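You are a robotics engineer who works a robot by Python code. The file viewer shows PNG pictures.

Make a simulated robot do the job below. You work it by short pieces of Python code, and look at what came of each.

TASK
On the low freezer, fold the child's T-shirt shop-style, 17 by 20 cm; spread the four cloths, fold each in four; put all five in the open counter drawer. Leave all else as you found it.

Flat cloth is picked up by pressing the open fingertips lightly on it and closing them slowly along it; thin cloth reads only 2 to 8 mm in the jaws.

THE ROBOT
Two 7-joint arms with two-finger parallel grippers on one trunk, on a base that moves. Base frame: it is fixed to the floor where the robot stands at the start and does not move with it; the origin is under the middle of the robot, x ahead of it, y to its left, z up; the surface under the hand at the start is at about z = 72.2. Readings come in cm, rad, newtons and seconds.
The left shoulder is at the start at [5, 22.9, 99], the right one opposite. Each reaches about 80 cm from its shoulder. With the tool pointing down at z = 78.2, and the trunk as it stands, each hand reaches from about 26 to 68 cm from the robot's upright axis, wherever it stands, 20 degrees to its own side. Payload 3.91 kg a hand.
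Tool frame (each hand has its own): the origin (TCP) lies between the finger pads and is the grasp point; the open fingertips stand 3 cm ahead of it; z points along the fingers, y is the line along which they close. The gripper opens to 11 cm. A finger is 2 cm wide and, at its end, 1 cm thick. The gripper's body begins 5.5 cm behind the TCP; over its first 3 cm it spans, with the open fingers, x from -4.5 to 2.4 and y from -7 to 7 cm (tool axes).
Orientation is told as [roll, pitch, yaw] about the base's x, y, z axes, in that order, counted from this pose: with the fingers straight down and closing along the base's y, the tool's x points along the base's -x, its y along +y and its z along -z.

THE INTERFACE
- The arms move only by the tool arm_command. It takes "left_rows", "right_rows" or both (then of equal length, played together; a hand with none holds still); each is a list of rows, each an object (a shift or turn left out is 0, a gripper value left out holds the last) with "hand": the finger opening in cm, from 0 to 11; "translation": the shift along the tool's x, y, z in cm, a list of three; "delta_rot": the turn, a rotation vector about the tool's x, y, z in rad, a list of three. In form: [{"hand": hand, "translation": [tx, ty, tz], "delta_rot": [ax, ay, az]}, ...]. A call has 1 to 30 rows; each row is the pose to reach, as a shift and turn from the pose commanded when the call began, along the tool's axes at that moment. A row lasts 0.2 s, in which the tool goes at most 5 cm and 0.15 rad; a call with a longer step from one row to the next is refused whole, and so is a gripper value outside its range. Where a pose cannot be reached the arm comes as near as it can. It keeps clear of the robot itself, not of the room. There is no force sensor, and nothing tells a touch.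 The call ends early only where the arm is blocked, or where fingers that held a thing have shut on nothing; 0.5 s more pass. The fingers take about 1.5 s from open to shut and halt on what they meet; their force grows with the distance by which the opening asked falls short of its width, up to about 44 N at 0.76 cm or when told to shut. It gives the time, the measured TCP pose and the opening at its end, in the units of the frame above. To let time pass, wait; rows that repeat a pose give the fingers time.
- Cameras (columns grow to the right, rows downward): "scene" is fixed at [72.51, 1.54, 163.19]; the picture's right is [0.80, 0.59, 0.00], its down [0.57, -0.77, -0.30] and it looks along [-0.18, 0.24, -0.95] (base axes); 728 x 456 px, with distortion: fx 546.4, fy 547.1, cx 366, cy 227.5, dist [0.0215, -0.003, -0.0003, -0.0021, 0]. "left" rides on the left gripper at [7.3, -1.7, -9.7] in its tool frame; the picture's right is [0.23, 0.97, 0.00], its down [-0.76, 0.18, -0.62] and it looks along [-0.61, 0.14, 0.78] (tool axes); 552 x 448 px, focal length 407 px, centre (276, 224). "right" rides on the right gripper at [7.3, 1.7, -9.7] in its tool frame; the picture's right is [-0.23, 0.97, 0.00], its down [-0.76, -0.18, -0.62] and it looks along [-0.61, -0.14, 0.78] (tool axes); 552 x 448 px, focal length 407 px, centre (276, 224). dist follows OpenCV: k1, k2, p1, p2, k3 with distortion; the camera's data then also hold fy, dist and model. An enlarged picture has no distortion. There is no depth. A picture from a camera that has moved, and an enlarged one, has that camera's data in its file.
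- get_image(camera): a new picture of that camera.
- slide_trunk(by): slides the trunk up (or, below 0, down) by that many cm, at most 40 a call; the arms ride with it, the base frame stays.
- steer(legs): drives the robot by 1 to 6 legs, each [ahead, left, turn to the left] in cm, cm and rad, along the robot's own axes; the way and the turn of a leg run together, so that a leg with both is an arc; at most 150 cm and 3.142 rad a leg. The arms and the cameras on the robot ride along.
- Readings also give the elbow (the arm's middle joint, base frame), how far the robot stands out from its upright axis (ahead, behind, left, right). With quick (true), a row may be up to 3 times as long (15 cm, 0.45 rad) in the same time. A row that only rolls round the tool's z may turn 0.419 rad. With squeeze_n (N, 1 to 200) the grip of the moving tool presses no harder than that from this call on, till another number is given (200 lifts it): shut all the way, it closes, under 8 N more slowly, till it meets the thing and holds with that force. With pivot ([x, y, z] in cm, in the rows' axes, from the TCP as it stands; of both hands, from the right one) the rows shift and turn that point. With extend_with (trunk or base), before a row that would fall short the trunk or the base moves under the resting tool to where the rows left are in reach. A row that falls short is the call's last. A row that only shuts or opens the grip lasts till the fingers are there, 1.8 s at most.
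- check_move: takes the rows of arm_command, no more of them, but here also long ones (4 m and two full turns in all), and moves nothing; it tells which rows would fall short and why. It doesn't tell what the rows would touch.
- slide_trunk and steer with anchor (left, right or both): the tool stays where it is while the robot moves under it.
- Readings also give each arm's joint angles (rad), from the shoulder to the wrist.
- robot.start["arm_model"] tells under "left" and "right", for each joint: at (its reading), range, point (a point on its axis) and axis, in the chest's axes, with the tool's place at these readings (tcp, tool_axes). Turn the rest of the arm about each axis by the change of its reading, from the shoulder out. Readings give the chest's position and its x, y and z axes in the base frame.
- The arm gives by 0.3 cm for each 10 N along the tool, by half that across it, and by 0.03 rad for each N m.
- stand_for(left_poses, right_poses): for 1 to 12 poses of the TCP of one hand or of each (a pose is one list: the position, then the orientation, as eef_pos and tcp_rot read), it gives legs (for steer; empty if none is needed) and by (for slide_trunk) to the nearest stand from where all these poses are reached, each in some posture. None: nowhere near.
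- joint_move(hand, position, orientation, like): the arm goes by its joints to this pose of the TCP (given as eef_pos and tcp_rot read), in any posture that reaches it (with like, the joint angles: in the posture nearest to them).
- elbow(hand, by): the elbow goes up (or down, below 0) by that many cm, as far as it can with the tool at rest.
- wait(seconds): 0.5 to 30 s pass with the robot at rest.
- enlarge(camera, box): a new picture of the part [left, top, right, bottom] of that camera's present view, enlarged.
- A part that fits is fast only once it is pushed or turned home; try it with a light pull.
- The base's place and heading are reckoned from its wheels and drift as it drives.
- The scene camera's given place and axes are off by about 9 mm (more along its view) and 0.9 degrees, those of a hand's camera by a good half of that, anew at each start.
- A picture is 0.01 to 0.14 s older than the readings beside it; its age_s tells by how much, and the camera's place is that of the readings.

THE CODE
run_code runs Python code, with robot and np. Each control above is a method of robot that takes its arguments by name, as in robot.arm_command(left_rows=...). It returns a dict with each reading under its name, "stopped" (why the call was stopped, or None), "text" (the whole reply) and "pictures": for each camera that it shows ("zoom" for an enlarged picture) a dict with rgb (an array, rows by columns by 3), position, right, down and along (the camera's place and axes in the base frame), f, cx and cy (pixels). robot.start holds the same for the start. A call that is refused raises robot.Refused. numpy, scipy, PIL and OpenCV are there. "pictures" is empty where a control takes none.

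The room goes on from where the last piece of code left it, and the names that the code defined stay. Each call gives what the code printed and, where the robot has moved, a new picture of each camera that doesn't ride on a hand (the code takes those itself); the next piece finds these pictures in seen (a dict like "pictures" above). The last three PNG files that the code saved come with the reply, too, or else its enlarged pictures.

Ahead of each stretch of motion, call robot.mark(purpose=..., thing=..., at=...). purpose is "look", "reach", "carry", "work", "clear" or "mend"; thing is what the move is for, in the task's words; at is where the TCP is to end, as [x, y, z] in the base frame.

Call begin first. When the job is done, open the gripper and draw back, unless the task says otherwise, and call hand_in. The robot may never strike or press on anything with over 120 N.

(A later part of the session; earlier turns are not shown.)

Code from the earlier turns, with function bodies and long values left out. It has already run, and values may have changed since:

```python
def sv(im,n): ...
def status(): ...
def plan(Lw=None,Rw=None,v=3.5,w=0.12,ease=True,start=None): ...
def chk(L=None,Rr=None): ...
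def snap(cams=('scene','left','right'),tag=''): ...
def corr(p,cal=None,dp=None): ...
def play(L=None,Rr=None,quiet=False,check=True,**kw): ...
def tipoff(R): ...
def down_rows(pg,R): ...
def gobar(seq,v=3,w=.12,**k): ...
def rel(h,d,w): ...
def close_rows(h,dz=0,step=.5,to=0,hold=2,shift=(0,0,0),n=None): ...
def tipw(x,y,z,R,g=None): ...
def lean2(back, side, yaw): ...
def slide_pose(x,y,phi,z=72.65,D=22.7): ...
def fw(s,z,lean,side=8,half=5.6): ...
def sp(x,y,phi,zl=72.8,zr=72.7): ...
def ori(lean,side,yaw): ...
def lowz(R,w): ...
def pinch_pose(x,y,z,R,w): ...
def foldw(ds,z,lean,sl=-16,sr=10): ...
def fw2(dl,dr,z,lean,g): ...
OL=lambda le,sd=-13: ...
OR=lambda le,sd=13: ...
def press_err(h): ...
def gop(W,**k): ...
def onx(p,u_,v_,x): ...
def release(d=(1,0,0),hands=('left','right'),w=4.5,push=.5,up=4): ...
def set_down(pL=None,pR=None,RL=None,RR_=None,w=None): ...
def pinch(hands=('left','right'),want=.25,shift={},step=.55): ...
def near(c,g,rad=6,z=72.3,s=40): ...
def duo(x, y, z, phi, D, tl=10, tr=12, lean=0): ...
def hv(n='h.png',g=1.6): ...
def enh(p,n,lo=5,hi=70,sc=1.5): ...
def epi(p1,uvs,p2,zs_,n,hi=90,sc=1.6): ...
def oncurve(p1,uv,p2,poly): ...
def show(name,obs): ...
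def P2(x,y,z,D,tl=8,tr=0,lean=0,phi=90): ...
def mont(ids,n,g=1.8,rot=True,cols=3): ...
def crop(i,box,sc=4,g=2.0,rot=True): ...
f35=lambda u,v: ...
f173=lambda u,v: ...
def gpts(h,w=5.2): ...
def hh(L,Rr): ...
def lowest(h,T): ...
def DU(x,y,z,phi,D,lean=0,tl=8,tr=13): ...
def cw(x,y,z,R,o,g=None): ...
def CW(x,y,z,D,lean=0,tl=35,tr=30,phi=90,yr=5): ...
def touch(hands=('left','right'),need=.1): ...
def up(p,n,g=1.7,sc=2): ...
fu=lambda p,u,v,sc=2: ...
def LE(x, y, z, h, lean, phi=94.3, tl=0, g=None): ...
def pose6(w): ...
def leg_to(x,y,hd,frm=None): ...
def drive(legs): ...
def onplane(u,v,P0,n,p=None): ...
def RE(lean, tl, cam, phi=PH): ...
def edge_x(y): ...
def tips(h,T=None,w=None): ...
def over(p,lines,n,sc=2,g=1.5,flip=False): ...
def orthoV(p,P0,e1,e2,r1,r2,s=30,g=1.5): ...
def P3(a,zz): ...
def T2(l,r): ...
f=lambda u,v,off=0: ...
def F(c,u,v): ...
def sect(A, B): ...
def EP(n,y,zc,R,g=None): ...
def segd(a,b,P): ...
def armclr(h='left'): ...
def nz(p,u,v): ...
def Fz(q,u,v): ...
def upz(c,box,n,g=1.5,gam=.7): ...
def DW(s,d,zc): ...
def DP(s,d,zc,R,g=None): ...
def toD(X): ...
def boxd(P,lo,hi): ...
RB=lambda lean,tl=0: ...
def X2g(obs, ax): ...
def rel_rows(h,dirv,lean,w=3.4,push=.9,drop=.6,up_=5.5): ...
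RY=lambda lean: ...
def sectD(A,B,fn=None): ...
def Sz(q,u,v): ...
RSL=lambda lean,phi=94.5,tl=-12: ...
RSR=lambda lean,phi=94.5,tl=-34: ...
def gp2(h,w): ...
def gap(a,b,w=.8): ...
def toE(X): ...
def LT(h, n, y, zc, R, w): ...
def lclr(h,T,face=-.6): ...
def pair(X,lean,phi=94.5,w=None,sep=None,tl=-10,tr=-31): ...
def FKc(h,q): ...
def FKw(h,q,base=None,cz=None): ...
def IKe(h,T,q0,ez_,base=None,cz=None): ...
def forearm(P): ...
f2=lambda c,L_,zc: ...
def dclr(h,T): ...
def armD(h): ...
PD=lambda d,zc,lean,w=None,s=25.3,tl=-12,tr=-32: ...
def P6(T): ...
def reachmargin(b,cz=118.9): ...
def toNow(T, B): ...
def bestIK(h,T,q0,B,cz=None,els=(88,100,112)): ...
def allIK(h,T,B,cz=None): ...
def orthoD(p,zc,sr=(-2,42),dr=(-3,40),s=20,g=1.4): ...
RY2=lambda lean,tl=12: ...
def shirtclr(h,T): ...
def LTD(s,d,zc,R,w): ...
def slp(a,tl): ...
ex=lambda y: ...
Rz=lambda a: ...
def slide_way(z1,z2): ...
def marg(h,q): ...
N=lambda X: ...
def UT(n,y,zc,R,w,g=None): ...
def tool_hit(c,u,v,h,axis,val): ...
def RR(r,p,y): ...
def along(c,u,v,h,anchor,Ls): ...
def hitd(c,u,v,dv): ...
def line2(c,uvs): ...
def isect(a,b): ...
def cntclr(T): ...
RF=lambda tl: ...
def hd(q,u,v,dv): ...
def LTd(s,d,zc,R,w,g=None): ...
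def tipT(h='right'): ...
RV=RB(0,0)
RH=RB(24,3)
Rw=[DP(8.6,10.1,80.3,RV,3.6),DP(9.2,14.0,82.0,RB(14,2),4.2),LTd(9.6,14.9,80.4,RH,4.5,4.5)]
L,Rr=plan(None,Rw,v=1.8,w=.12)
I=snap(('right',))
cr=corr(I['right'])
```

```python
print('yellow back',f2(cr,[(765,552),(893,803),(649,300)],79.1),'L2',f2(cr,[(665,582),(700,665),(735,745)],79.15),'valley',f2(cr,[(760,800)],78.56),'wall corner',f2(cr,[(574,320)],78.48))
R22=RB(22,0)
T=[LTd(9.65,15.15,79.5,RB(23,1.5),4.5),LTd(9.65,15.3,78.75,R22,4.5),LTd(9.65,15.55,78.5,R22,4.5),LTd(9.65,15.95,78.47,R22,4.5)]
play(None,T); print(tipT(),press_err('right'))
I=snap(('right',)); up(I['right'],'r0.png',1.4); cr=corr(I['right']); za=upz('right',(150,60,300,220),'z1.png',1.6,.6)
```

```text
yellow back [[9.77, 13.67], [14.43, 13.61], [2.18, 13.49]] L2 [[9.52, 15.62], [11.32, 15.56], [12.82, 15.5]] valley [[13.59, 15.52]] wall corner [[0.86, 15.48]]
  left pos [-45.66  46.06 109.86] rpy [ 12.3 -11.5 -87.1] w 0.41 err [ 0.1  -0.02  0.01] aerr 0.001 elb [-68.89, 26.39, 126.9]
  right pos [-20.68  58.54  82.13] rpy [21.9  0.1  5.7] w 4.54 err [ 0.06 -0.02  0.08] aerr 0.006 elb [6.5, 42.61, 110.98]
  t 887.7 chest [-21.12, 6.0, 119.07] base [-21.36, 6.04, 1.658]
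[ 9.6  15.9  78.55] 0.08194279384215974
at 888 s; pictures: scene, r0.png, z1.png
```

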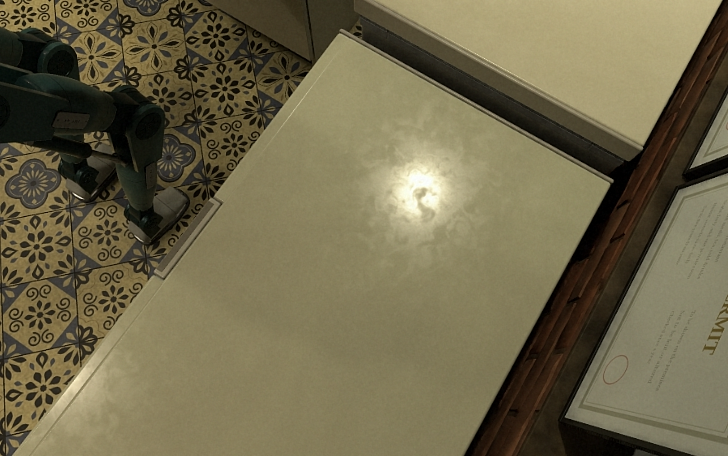

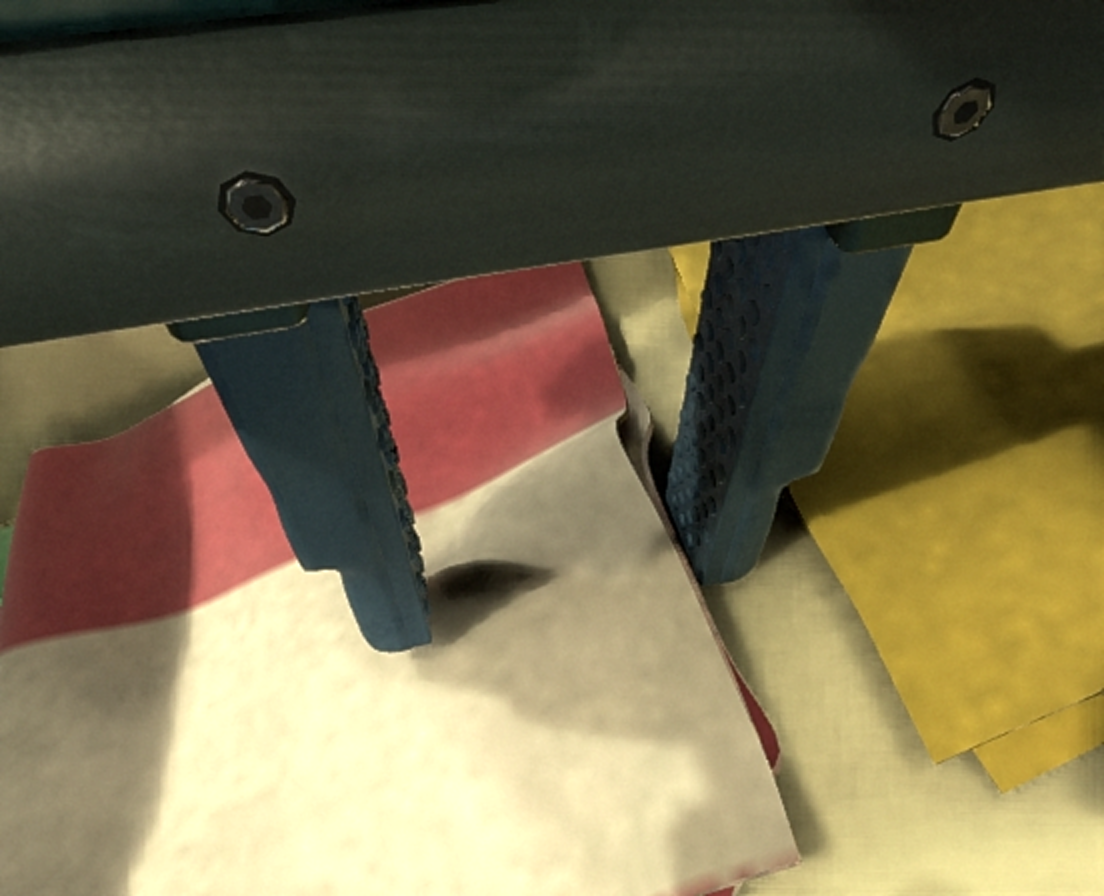

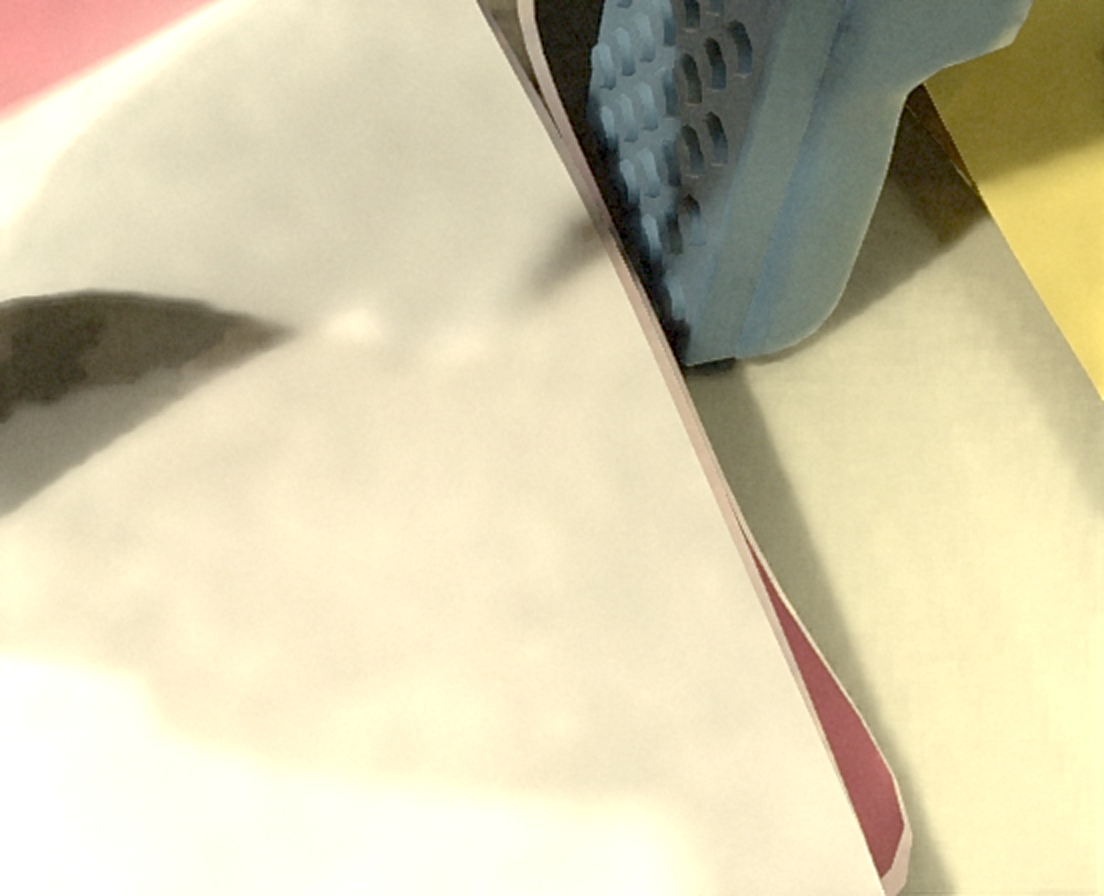

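```python
T=[LTd(9.65,d,zc,RB(l,0),4.5) for d,zc,l in((16.2,78.55,22),(16.5,78.8,23.5),(16.8,79.25,26),(17.05,79.75,29),(17.25,80.1,31))]
play(None,T); print(tipT(),press_err('right'),armD('right'))
I=snap(('right',)); up(I['right'],'r0.png',1.4); cr=corr(I['right']); za=upz('right',(130,50,300,230),'z1.png',1.7,.55)
```

```text
left pos [-45.67  46.09 109.85] rpy [ 12.4 -11.5 -87.1] w 0.41 err [0.09 0.01 0.  ] aerr 0.001 elb [-68.89, 26.39, 126.9]
  right pos [-20.81  59.37  83.8 ] rpy [30.8 -0.   6. ] w 4.52 err [0.01 0.08 0.01] aerr 0.003 elb [7.1, 42.51, 111.38]
  t 889.0 chest [-21.14, 6.03, 119.06] base [-21.36, 6.04, 1.658]
[ 9.63 17.31 80.11] 0.012520794381146061 [10.9 12.8 29.3 20.1]
at 889 s; pictures: scene, r0.png, z1.png
```

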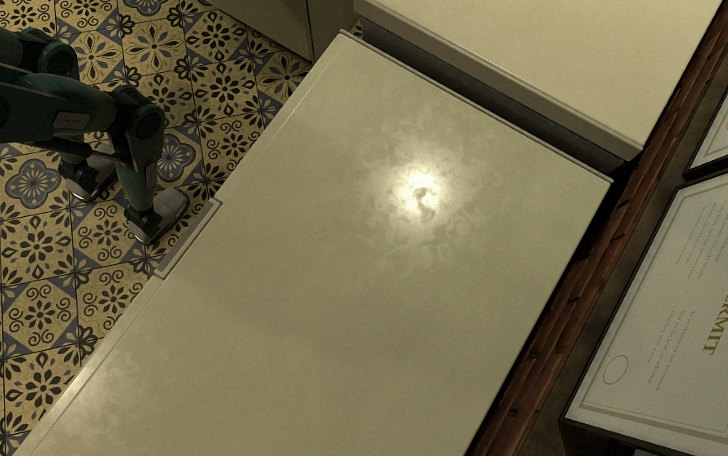

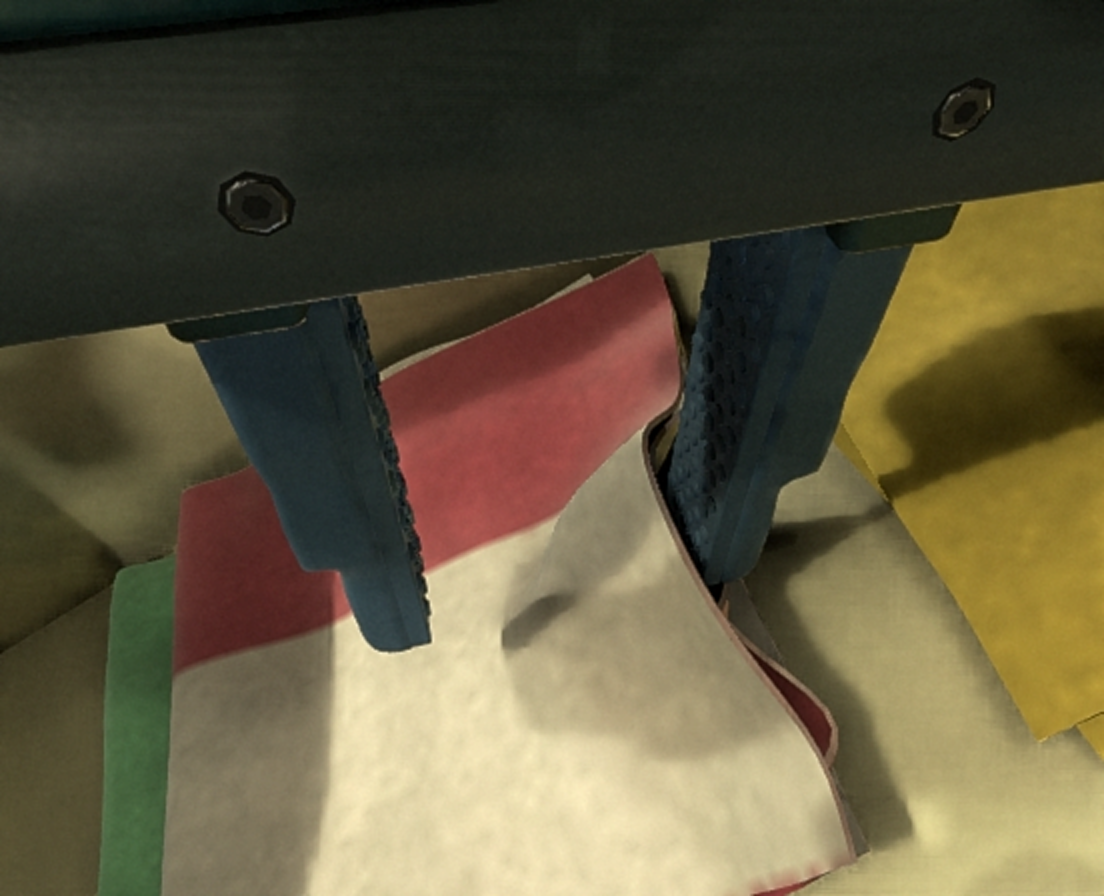

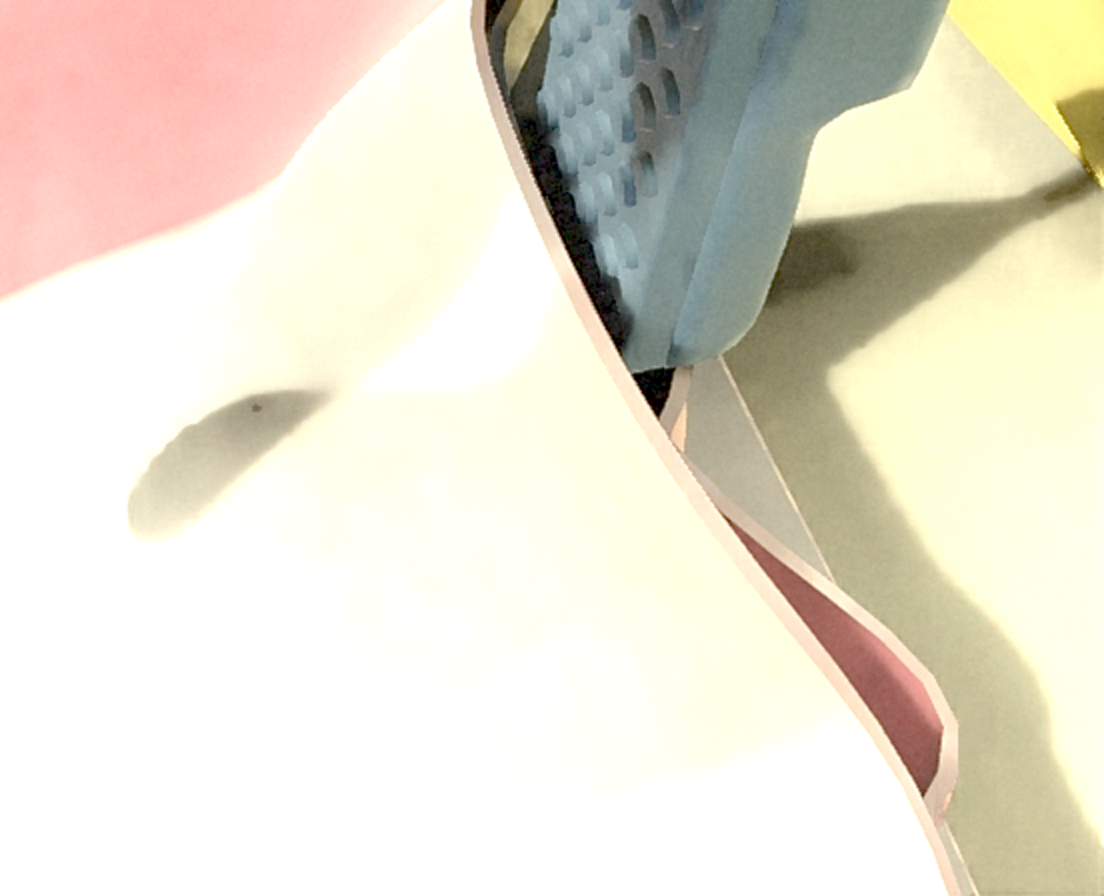

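```python
RH=RB(32,0)
T=[LTd(s,d,zc,RH,4.5) for s,d,zc in((10.1,17.45,80.1),(10.8,17.65,80.0),(11.55,17.8,79.9),(12.3,17.9,79.75))]
play(None,T); print(tipT(),press_err('right'),armD('right'))
I=snap(('right',)); up(I['right'],'r0.png',1.3); cr=corr(I['right']); za=upz('right',(110,30,300,230),'z1.png',1.3,.6)
```

```text
left pos [-45.67  46.09 109.85] rpy [ 12.3 -11.5 -87.1] w 0.41 err [0.09 0.01 0.  ] aerr 0.001 elb [-68.89, 26.39, 126.9]
  right pos [-23.51  59.62  83.49] rpy [31.9  0.   6. ] w 4.52 err [0.01 0.03 0.05] aerr 0.002 elb [4.6, 42.79, 110.78]
  t 890.4 chest [-21.14, 6.03, 119.06] base [-21.36, 6.04, 1.658]
[12.29 17.91 79.79] 0.045939771813834795 [10.7 13.4 26.6 19.8]
at 890 s; pictures: scene, r0.png, z1.png
```

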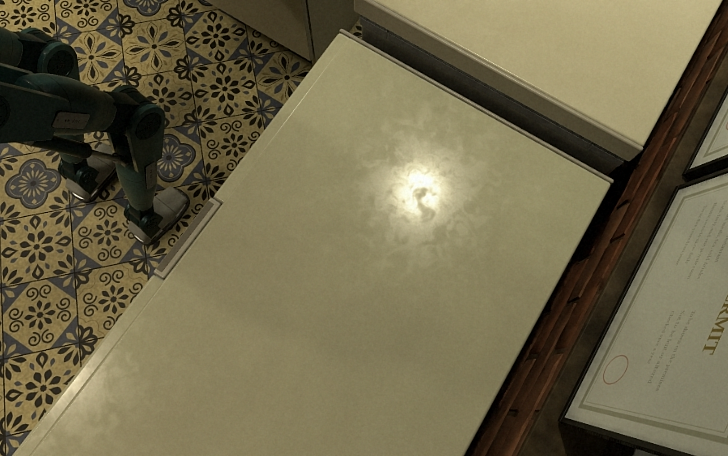

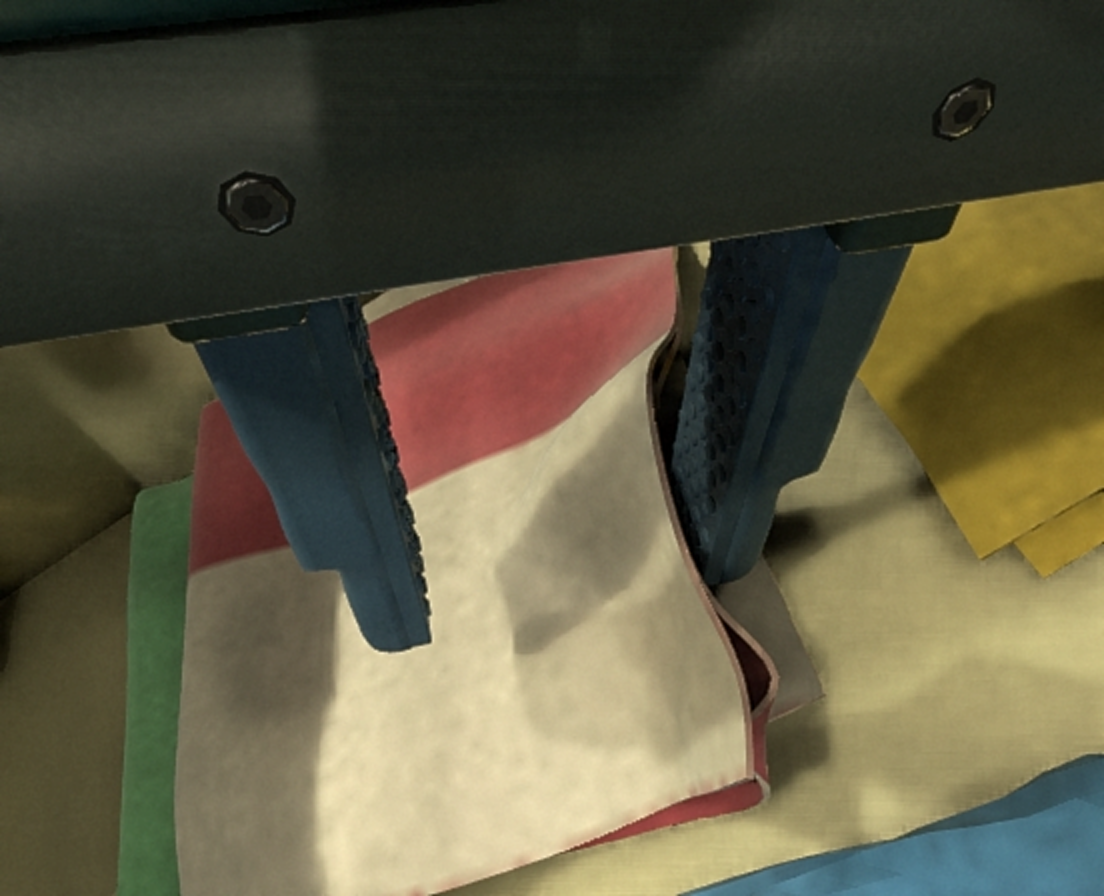

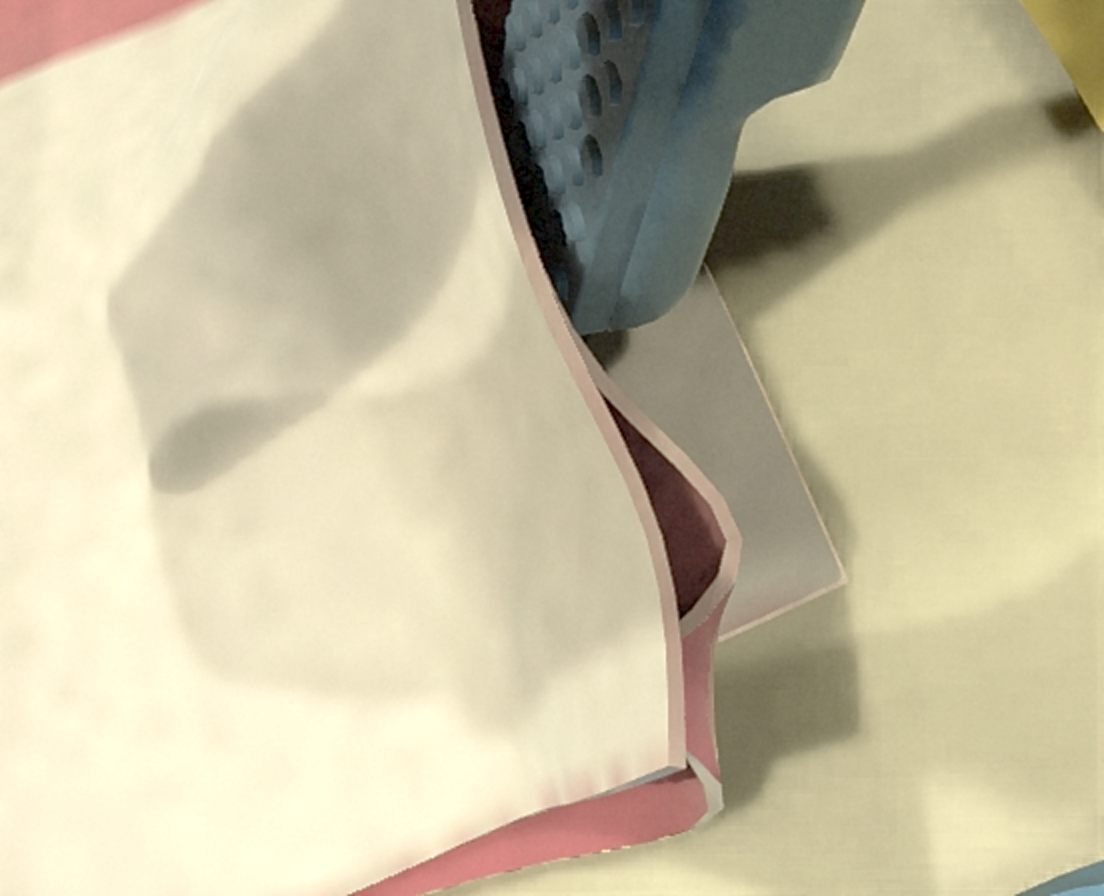

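```python
T=[LTd(s,d,zc,RH,4.5) for s,d,zc in((12.85,18.05,79.65),(13.4,18.2,79.55),(13.9,18.3,79.5))]
play(None,T); print(tipT(),press_err('right'),armD('right'))
I=snap(('right',)); up(I['right'],'r0.png',1.3); cr=corr(I['right']); za=upz('right',(110,60,300,300),'z1.png',1.6,.5)
```

```text
left pos [-45.66  46.09 109.85] rpy [ 12.3 -11.5 -87.1] w 0.41 err [0.1  0.01 0.  ] aerr 0.001 elb [-68.89, 26.39, 126.9]
  right pos [-25.12  59.87  83.2 ] rpy [31.9  0.   6. ] w 4.52 err [0.03 0.05 0.01] aerr 0.002 elb [2.98, 42.81, 110.41]
  t 891.5 chest [-21.13, 6.03, 119.06] base [-21.36, 6.04, 1.658]
[13.87 18.33 79.5 ] 0.0059397718138427535 [10.8 13.7 25.  19.3]
at 891 s; pictures: scene, r0.png, z1.png
```

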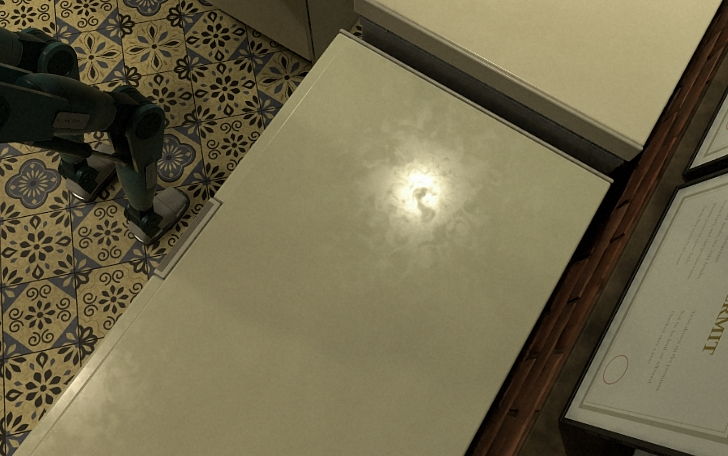

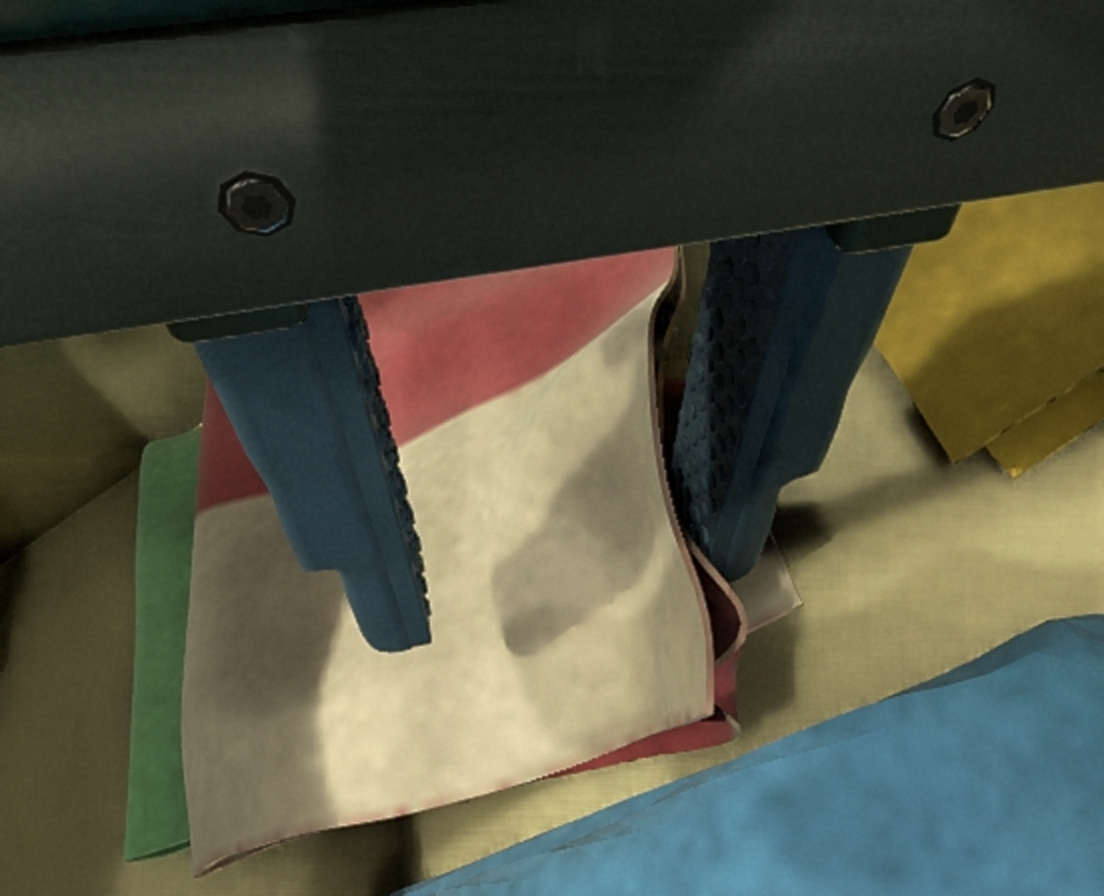

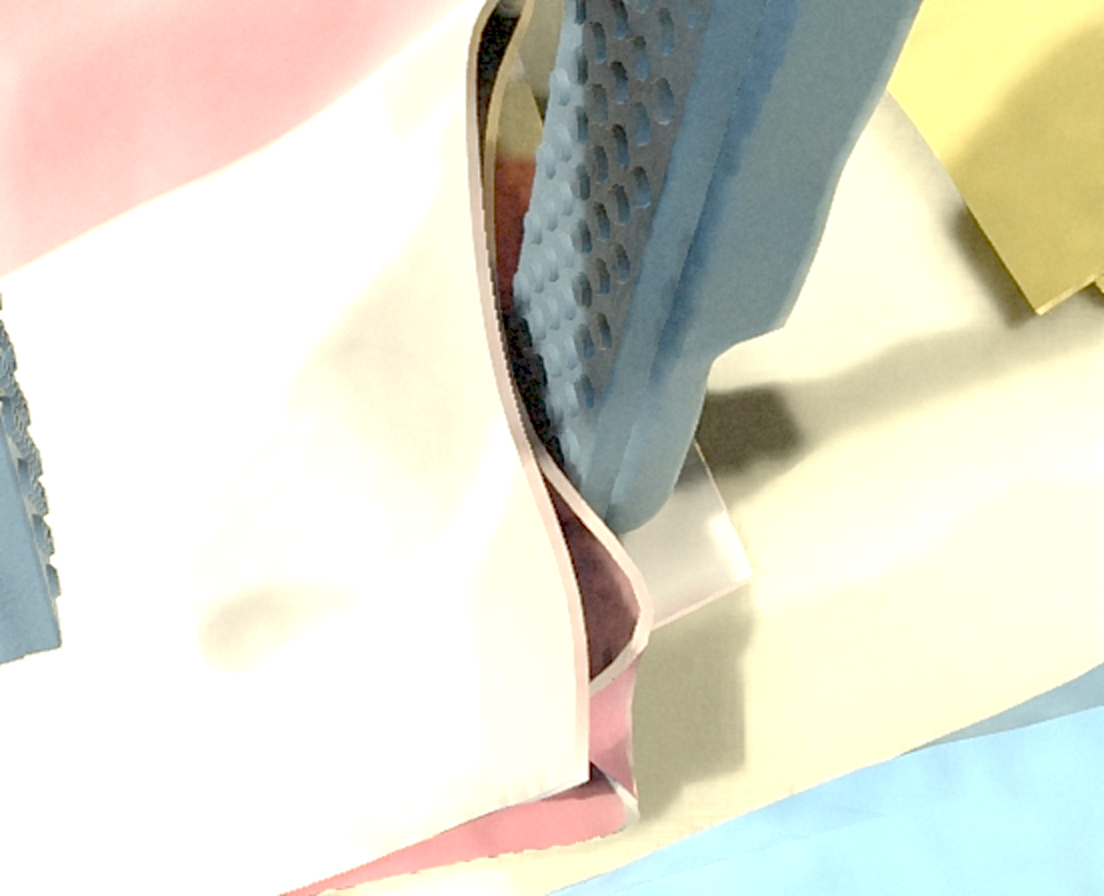

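```python
P_=snap()
up(P_['right'],'a.png',1.7,2)
up(P_['left'],'b.png',1.7,2)
sv(orthoD(P_['scene'],79.5),'c.png')
status(); print(tipT())
```

```text
left pos [-45.66  46.09 109.85] rpy [ 12.3 -11.5 -87.1] w 0.41 err [0.1  0.01 0.  ] aerr 0.001 elb [-68.89, 26.39, 126.9]
  right pos [-25.12  59.87  83.2 ] rpy [31.9  0.   6. ] w 4.52 err [0.03 0.05 0.01] aerr 0.002 elb [2.98, 42.81, 110.41]
  t 891.5 chest [-21.13, 6.03, 119.06] base [-21.36, 6.04, 1.658]
[13.87 18.33 79.5 ]
at 891 s; pictures: a.png, b.png, c.png
```

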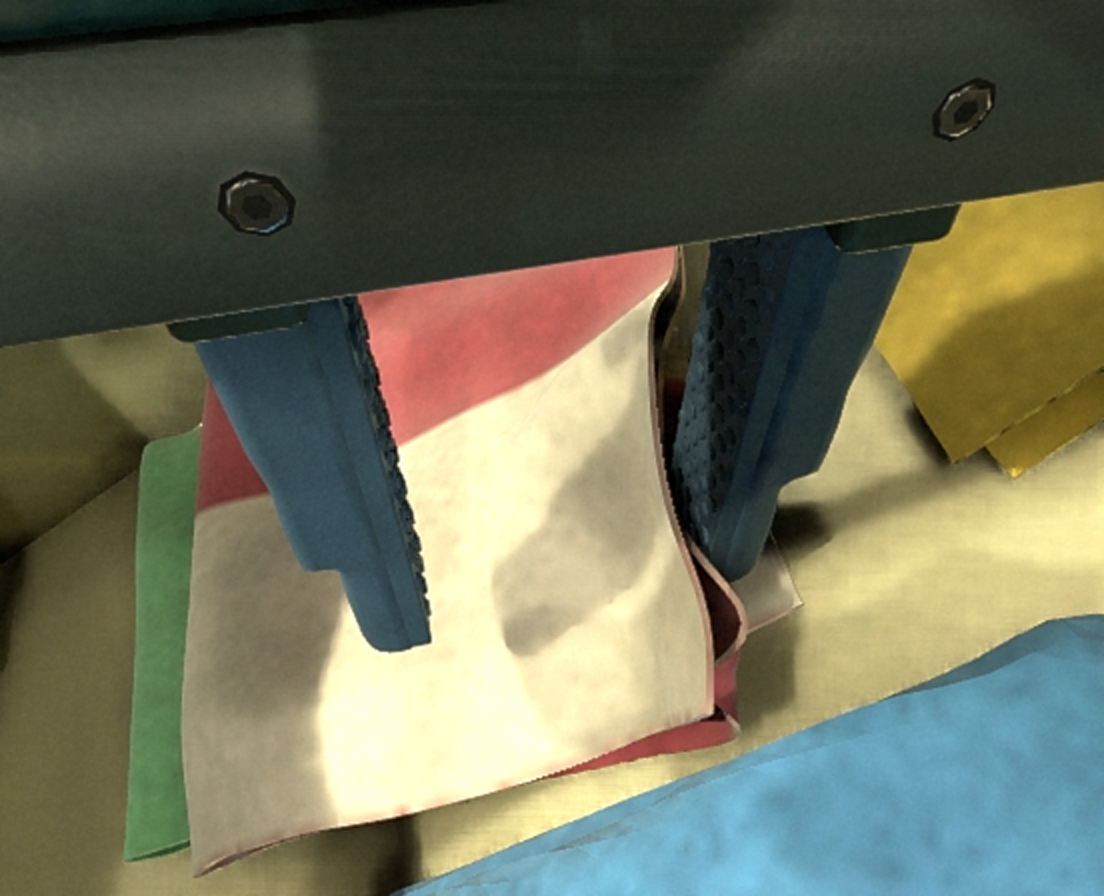

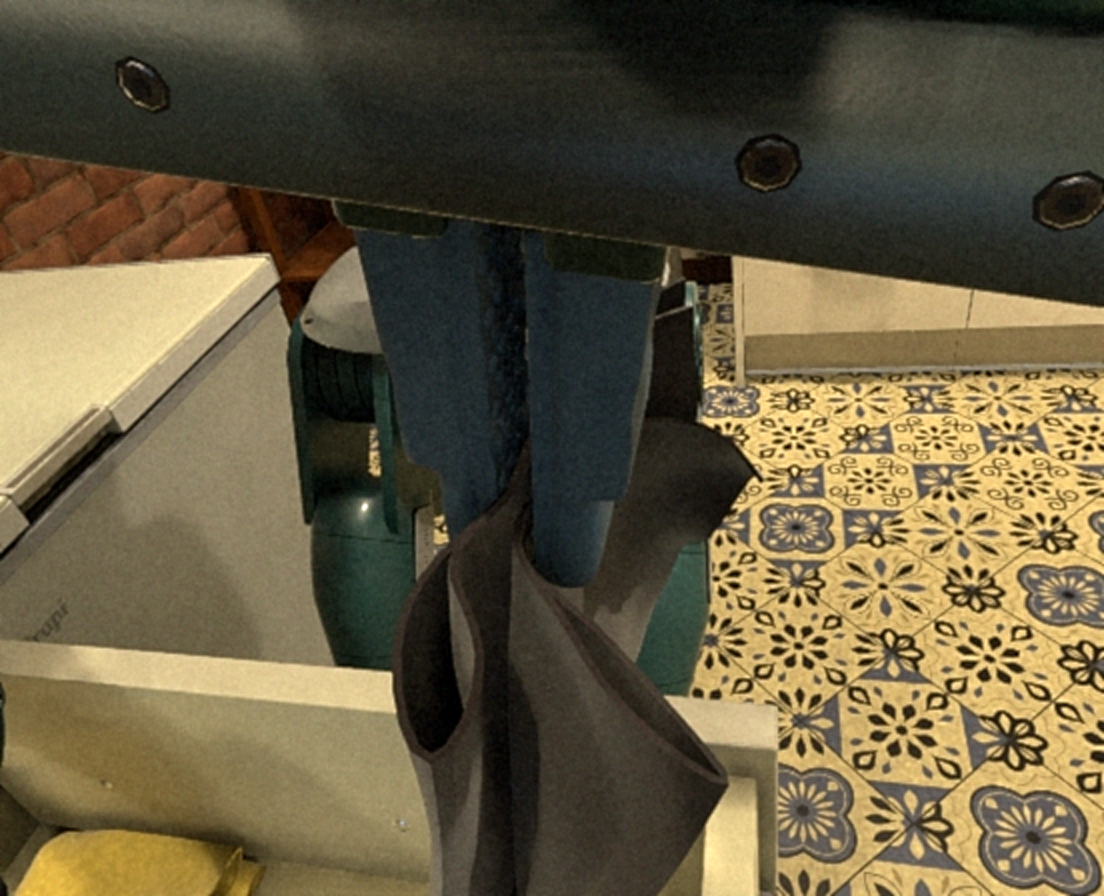

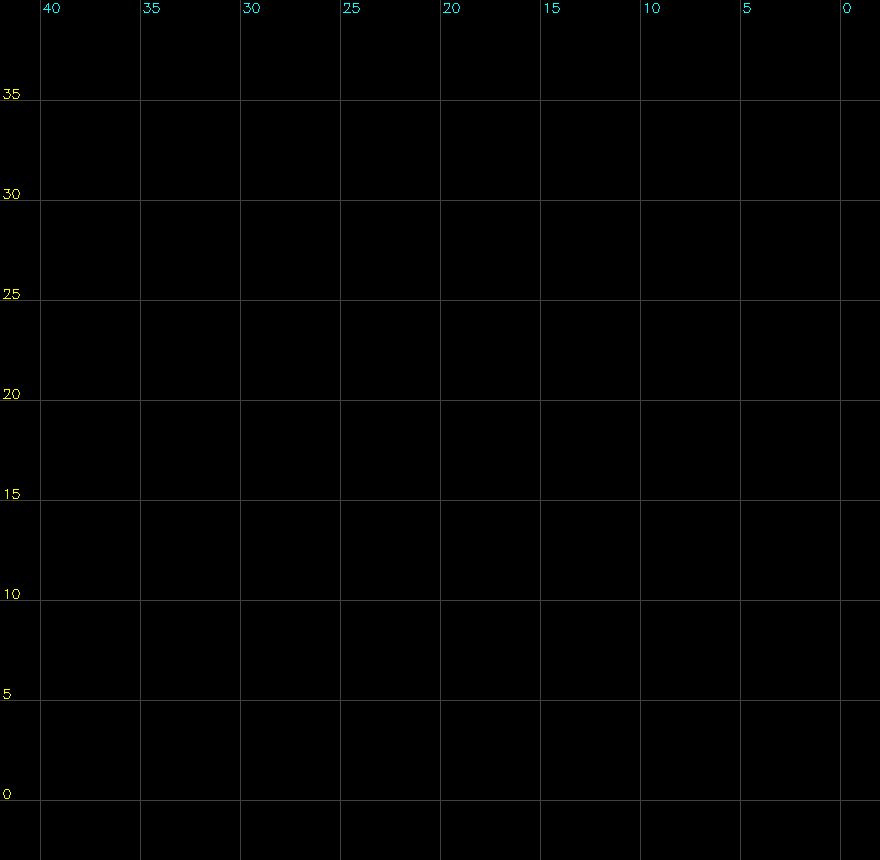

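```python
pz=upz('right',[110,50,290,230],'a.png',1.5,.6)
print(pz['rgb'].shape)
```

```text
(448, 552, 3)
at 891 s; pictures: a.png
```

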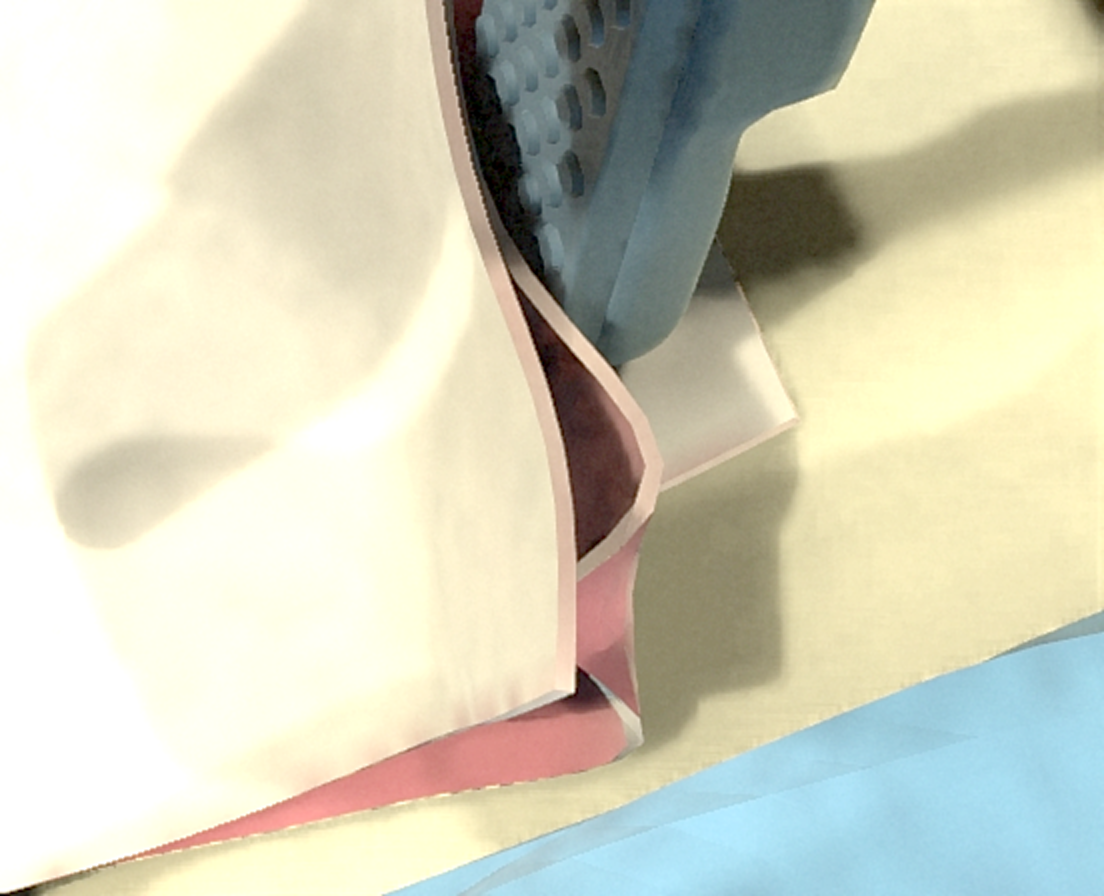

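```python
R_=RB(32,0)
T=[LTd(13.87,18.33,79.5,R_,w,w) for w in (3.6,2.7,1.8,1.0,.4)]+[LTd(13.87,18.33,79.5,R_,.25,0)]*3
print(dclr('right',T)); print(shirtclr('right',T))
robot.mark(purpose='mend',thing='striped cloth',at=[float(x) for x in T[-1][0]])
play(None,T)
P_=snap(('right',)); up(P_['right'],'a.png',1.7,2)
pz=upz('right',[170,50,350,230],'b.png',1.5,.6); print(tipT())
```

```text
[[ 5.3  9.1 13.8  6.4  1. ]
 [ 4.8  9.  13.8  6.8  1. ]
 [ 4.4  9.  13.8  7.2  1. ]
 [ 4.   9.  13.8  7.6  1. ]
 [ 3.7  8.9 13.8  7.9  0.9]
 [ 3.6  8.9 13.8  8.   0.8]
 [ 3.6  8.9 13.8  8.   0.8]
 [ 3.6  8.9 13.8  8.   0.8]]
[2.6 2.6 2.6 2.6 2.6 2.6 2.6 2.6]
  left pos [-45.67  46.09 109.85] rpy [ 12.3 -11.5 -87.1] w 0.41 err [0.09 0.01 0.  ] aerr 0.001 elb [-68.89, 26.39, 126.9]
  right pos [-24.96  58.19  82.17] rpy [32.   0.1  6. ] w 0.27 err [-0.03  0.13  0.1 ] aerr 0.001 elb [3.4, 42.6, 109.7]
  t 893.7 chest [-21.13, 6.03, 119.06] base [-21.36, 6.04, 1.658]
[13.88 18.45 79.6 ]
at 894 s; pictures: scene, a.png, b.png
```

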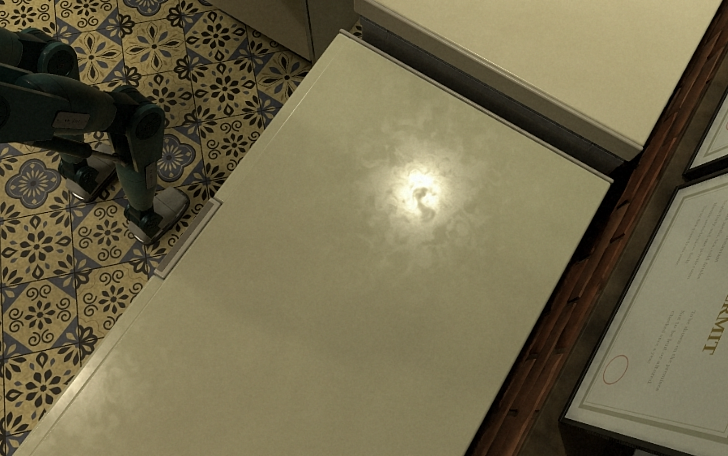

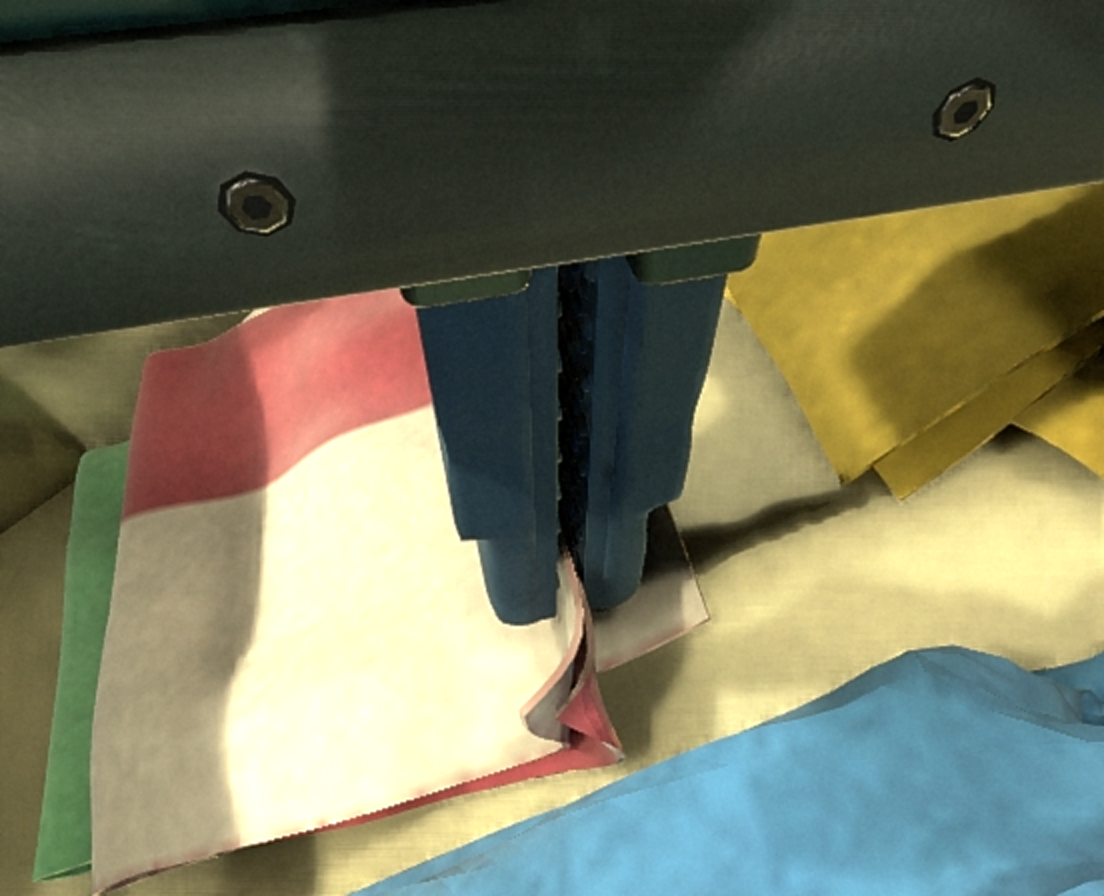

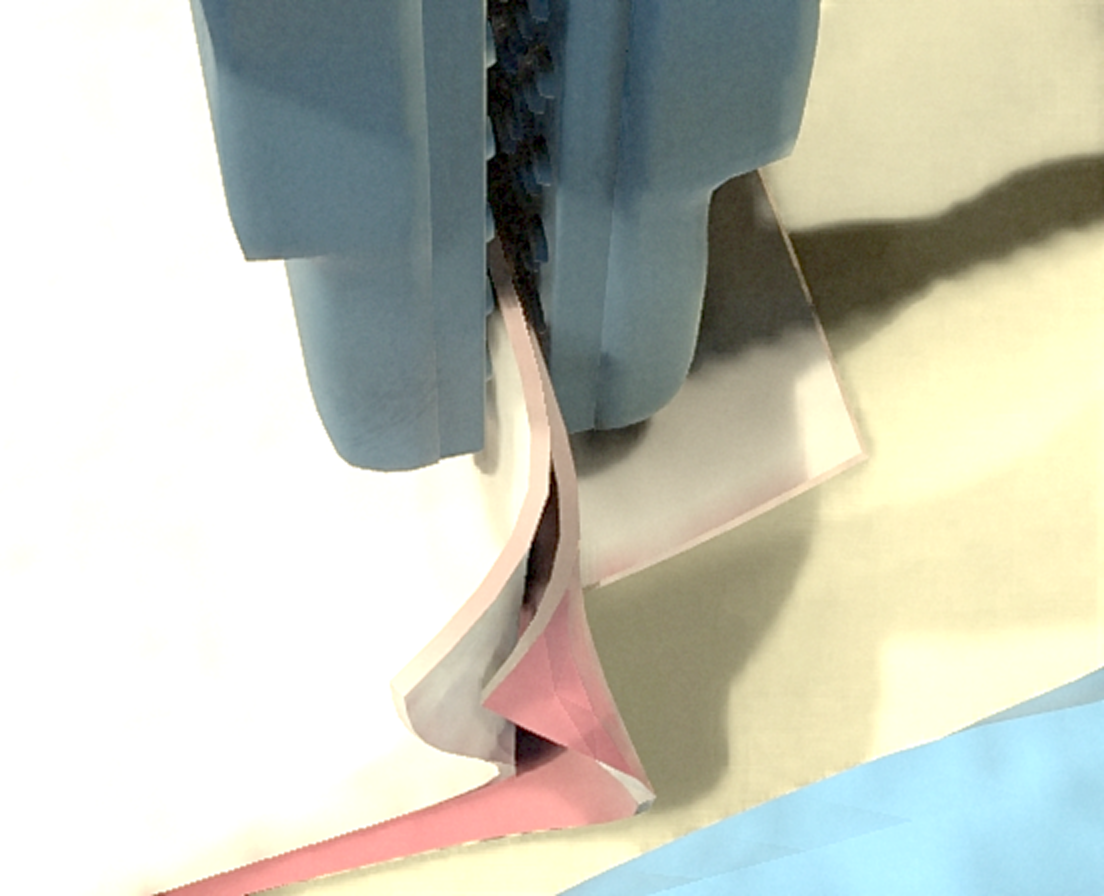

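```python
W=[LTd(13.2,18.6,81.6,RB(32,0),.25),LTd(12.3,19.4,83.8,RB(31,-1),.25),LTd(11.6,20.9,86.0,RB(30,-2),.25)]
L,T=plan(None,W,1.6,.08)
print(dclr('right',T).min(0)); print(chk(None,T))
robot.mark(purpose='mend',thing='striped cloth',at=[float(x) for x in T[-1][0]])
play(None,T); print(armD('right'))
P_=snap(('right',)); up(P_['right'],'a.png',1.7,2)
pz=upz('right',[170,50,390,250],'b.png',1.5,.6); print(tipT())
sv(orthoD(P_['right'],78.4,(-2,24),(10,36),36),'c.png')
```

```text
[ 3.9  6.6 14.   4.8  1.4]
every row is in reach
  left pos [-45.68  46.09 109.84] rpy [ 12.4 -11.5 -87.1] w 0.41 err [ 0.08  0.01 -0.01] aerr 0.001 elb [-68.89, 26.39, 126.9]
  right pos [-22.83  61.05  88.66] rpy [30.3  1.8  6.7] w 0.27 err [0.02 0.09 0.04] aerr 0.007 elb [6.32, 43.23, 113.9]
  t 895.3 chest [-21.13, 6.05, 119.08] base [-21.36, 6.04, 1.658]
[16.  17.4 30.2 19.8]
[11.56 20.99 86.05]
at 895 s; pictures: scene, a.png, b.png, c.png
```

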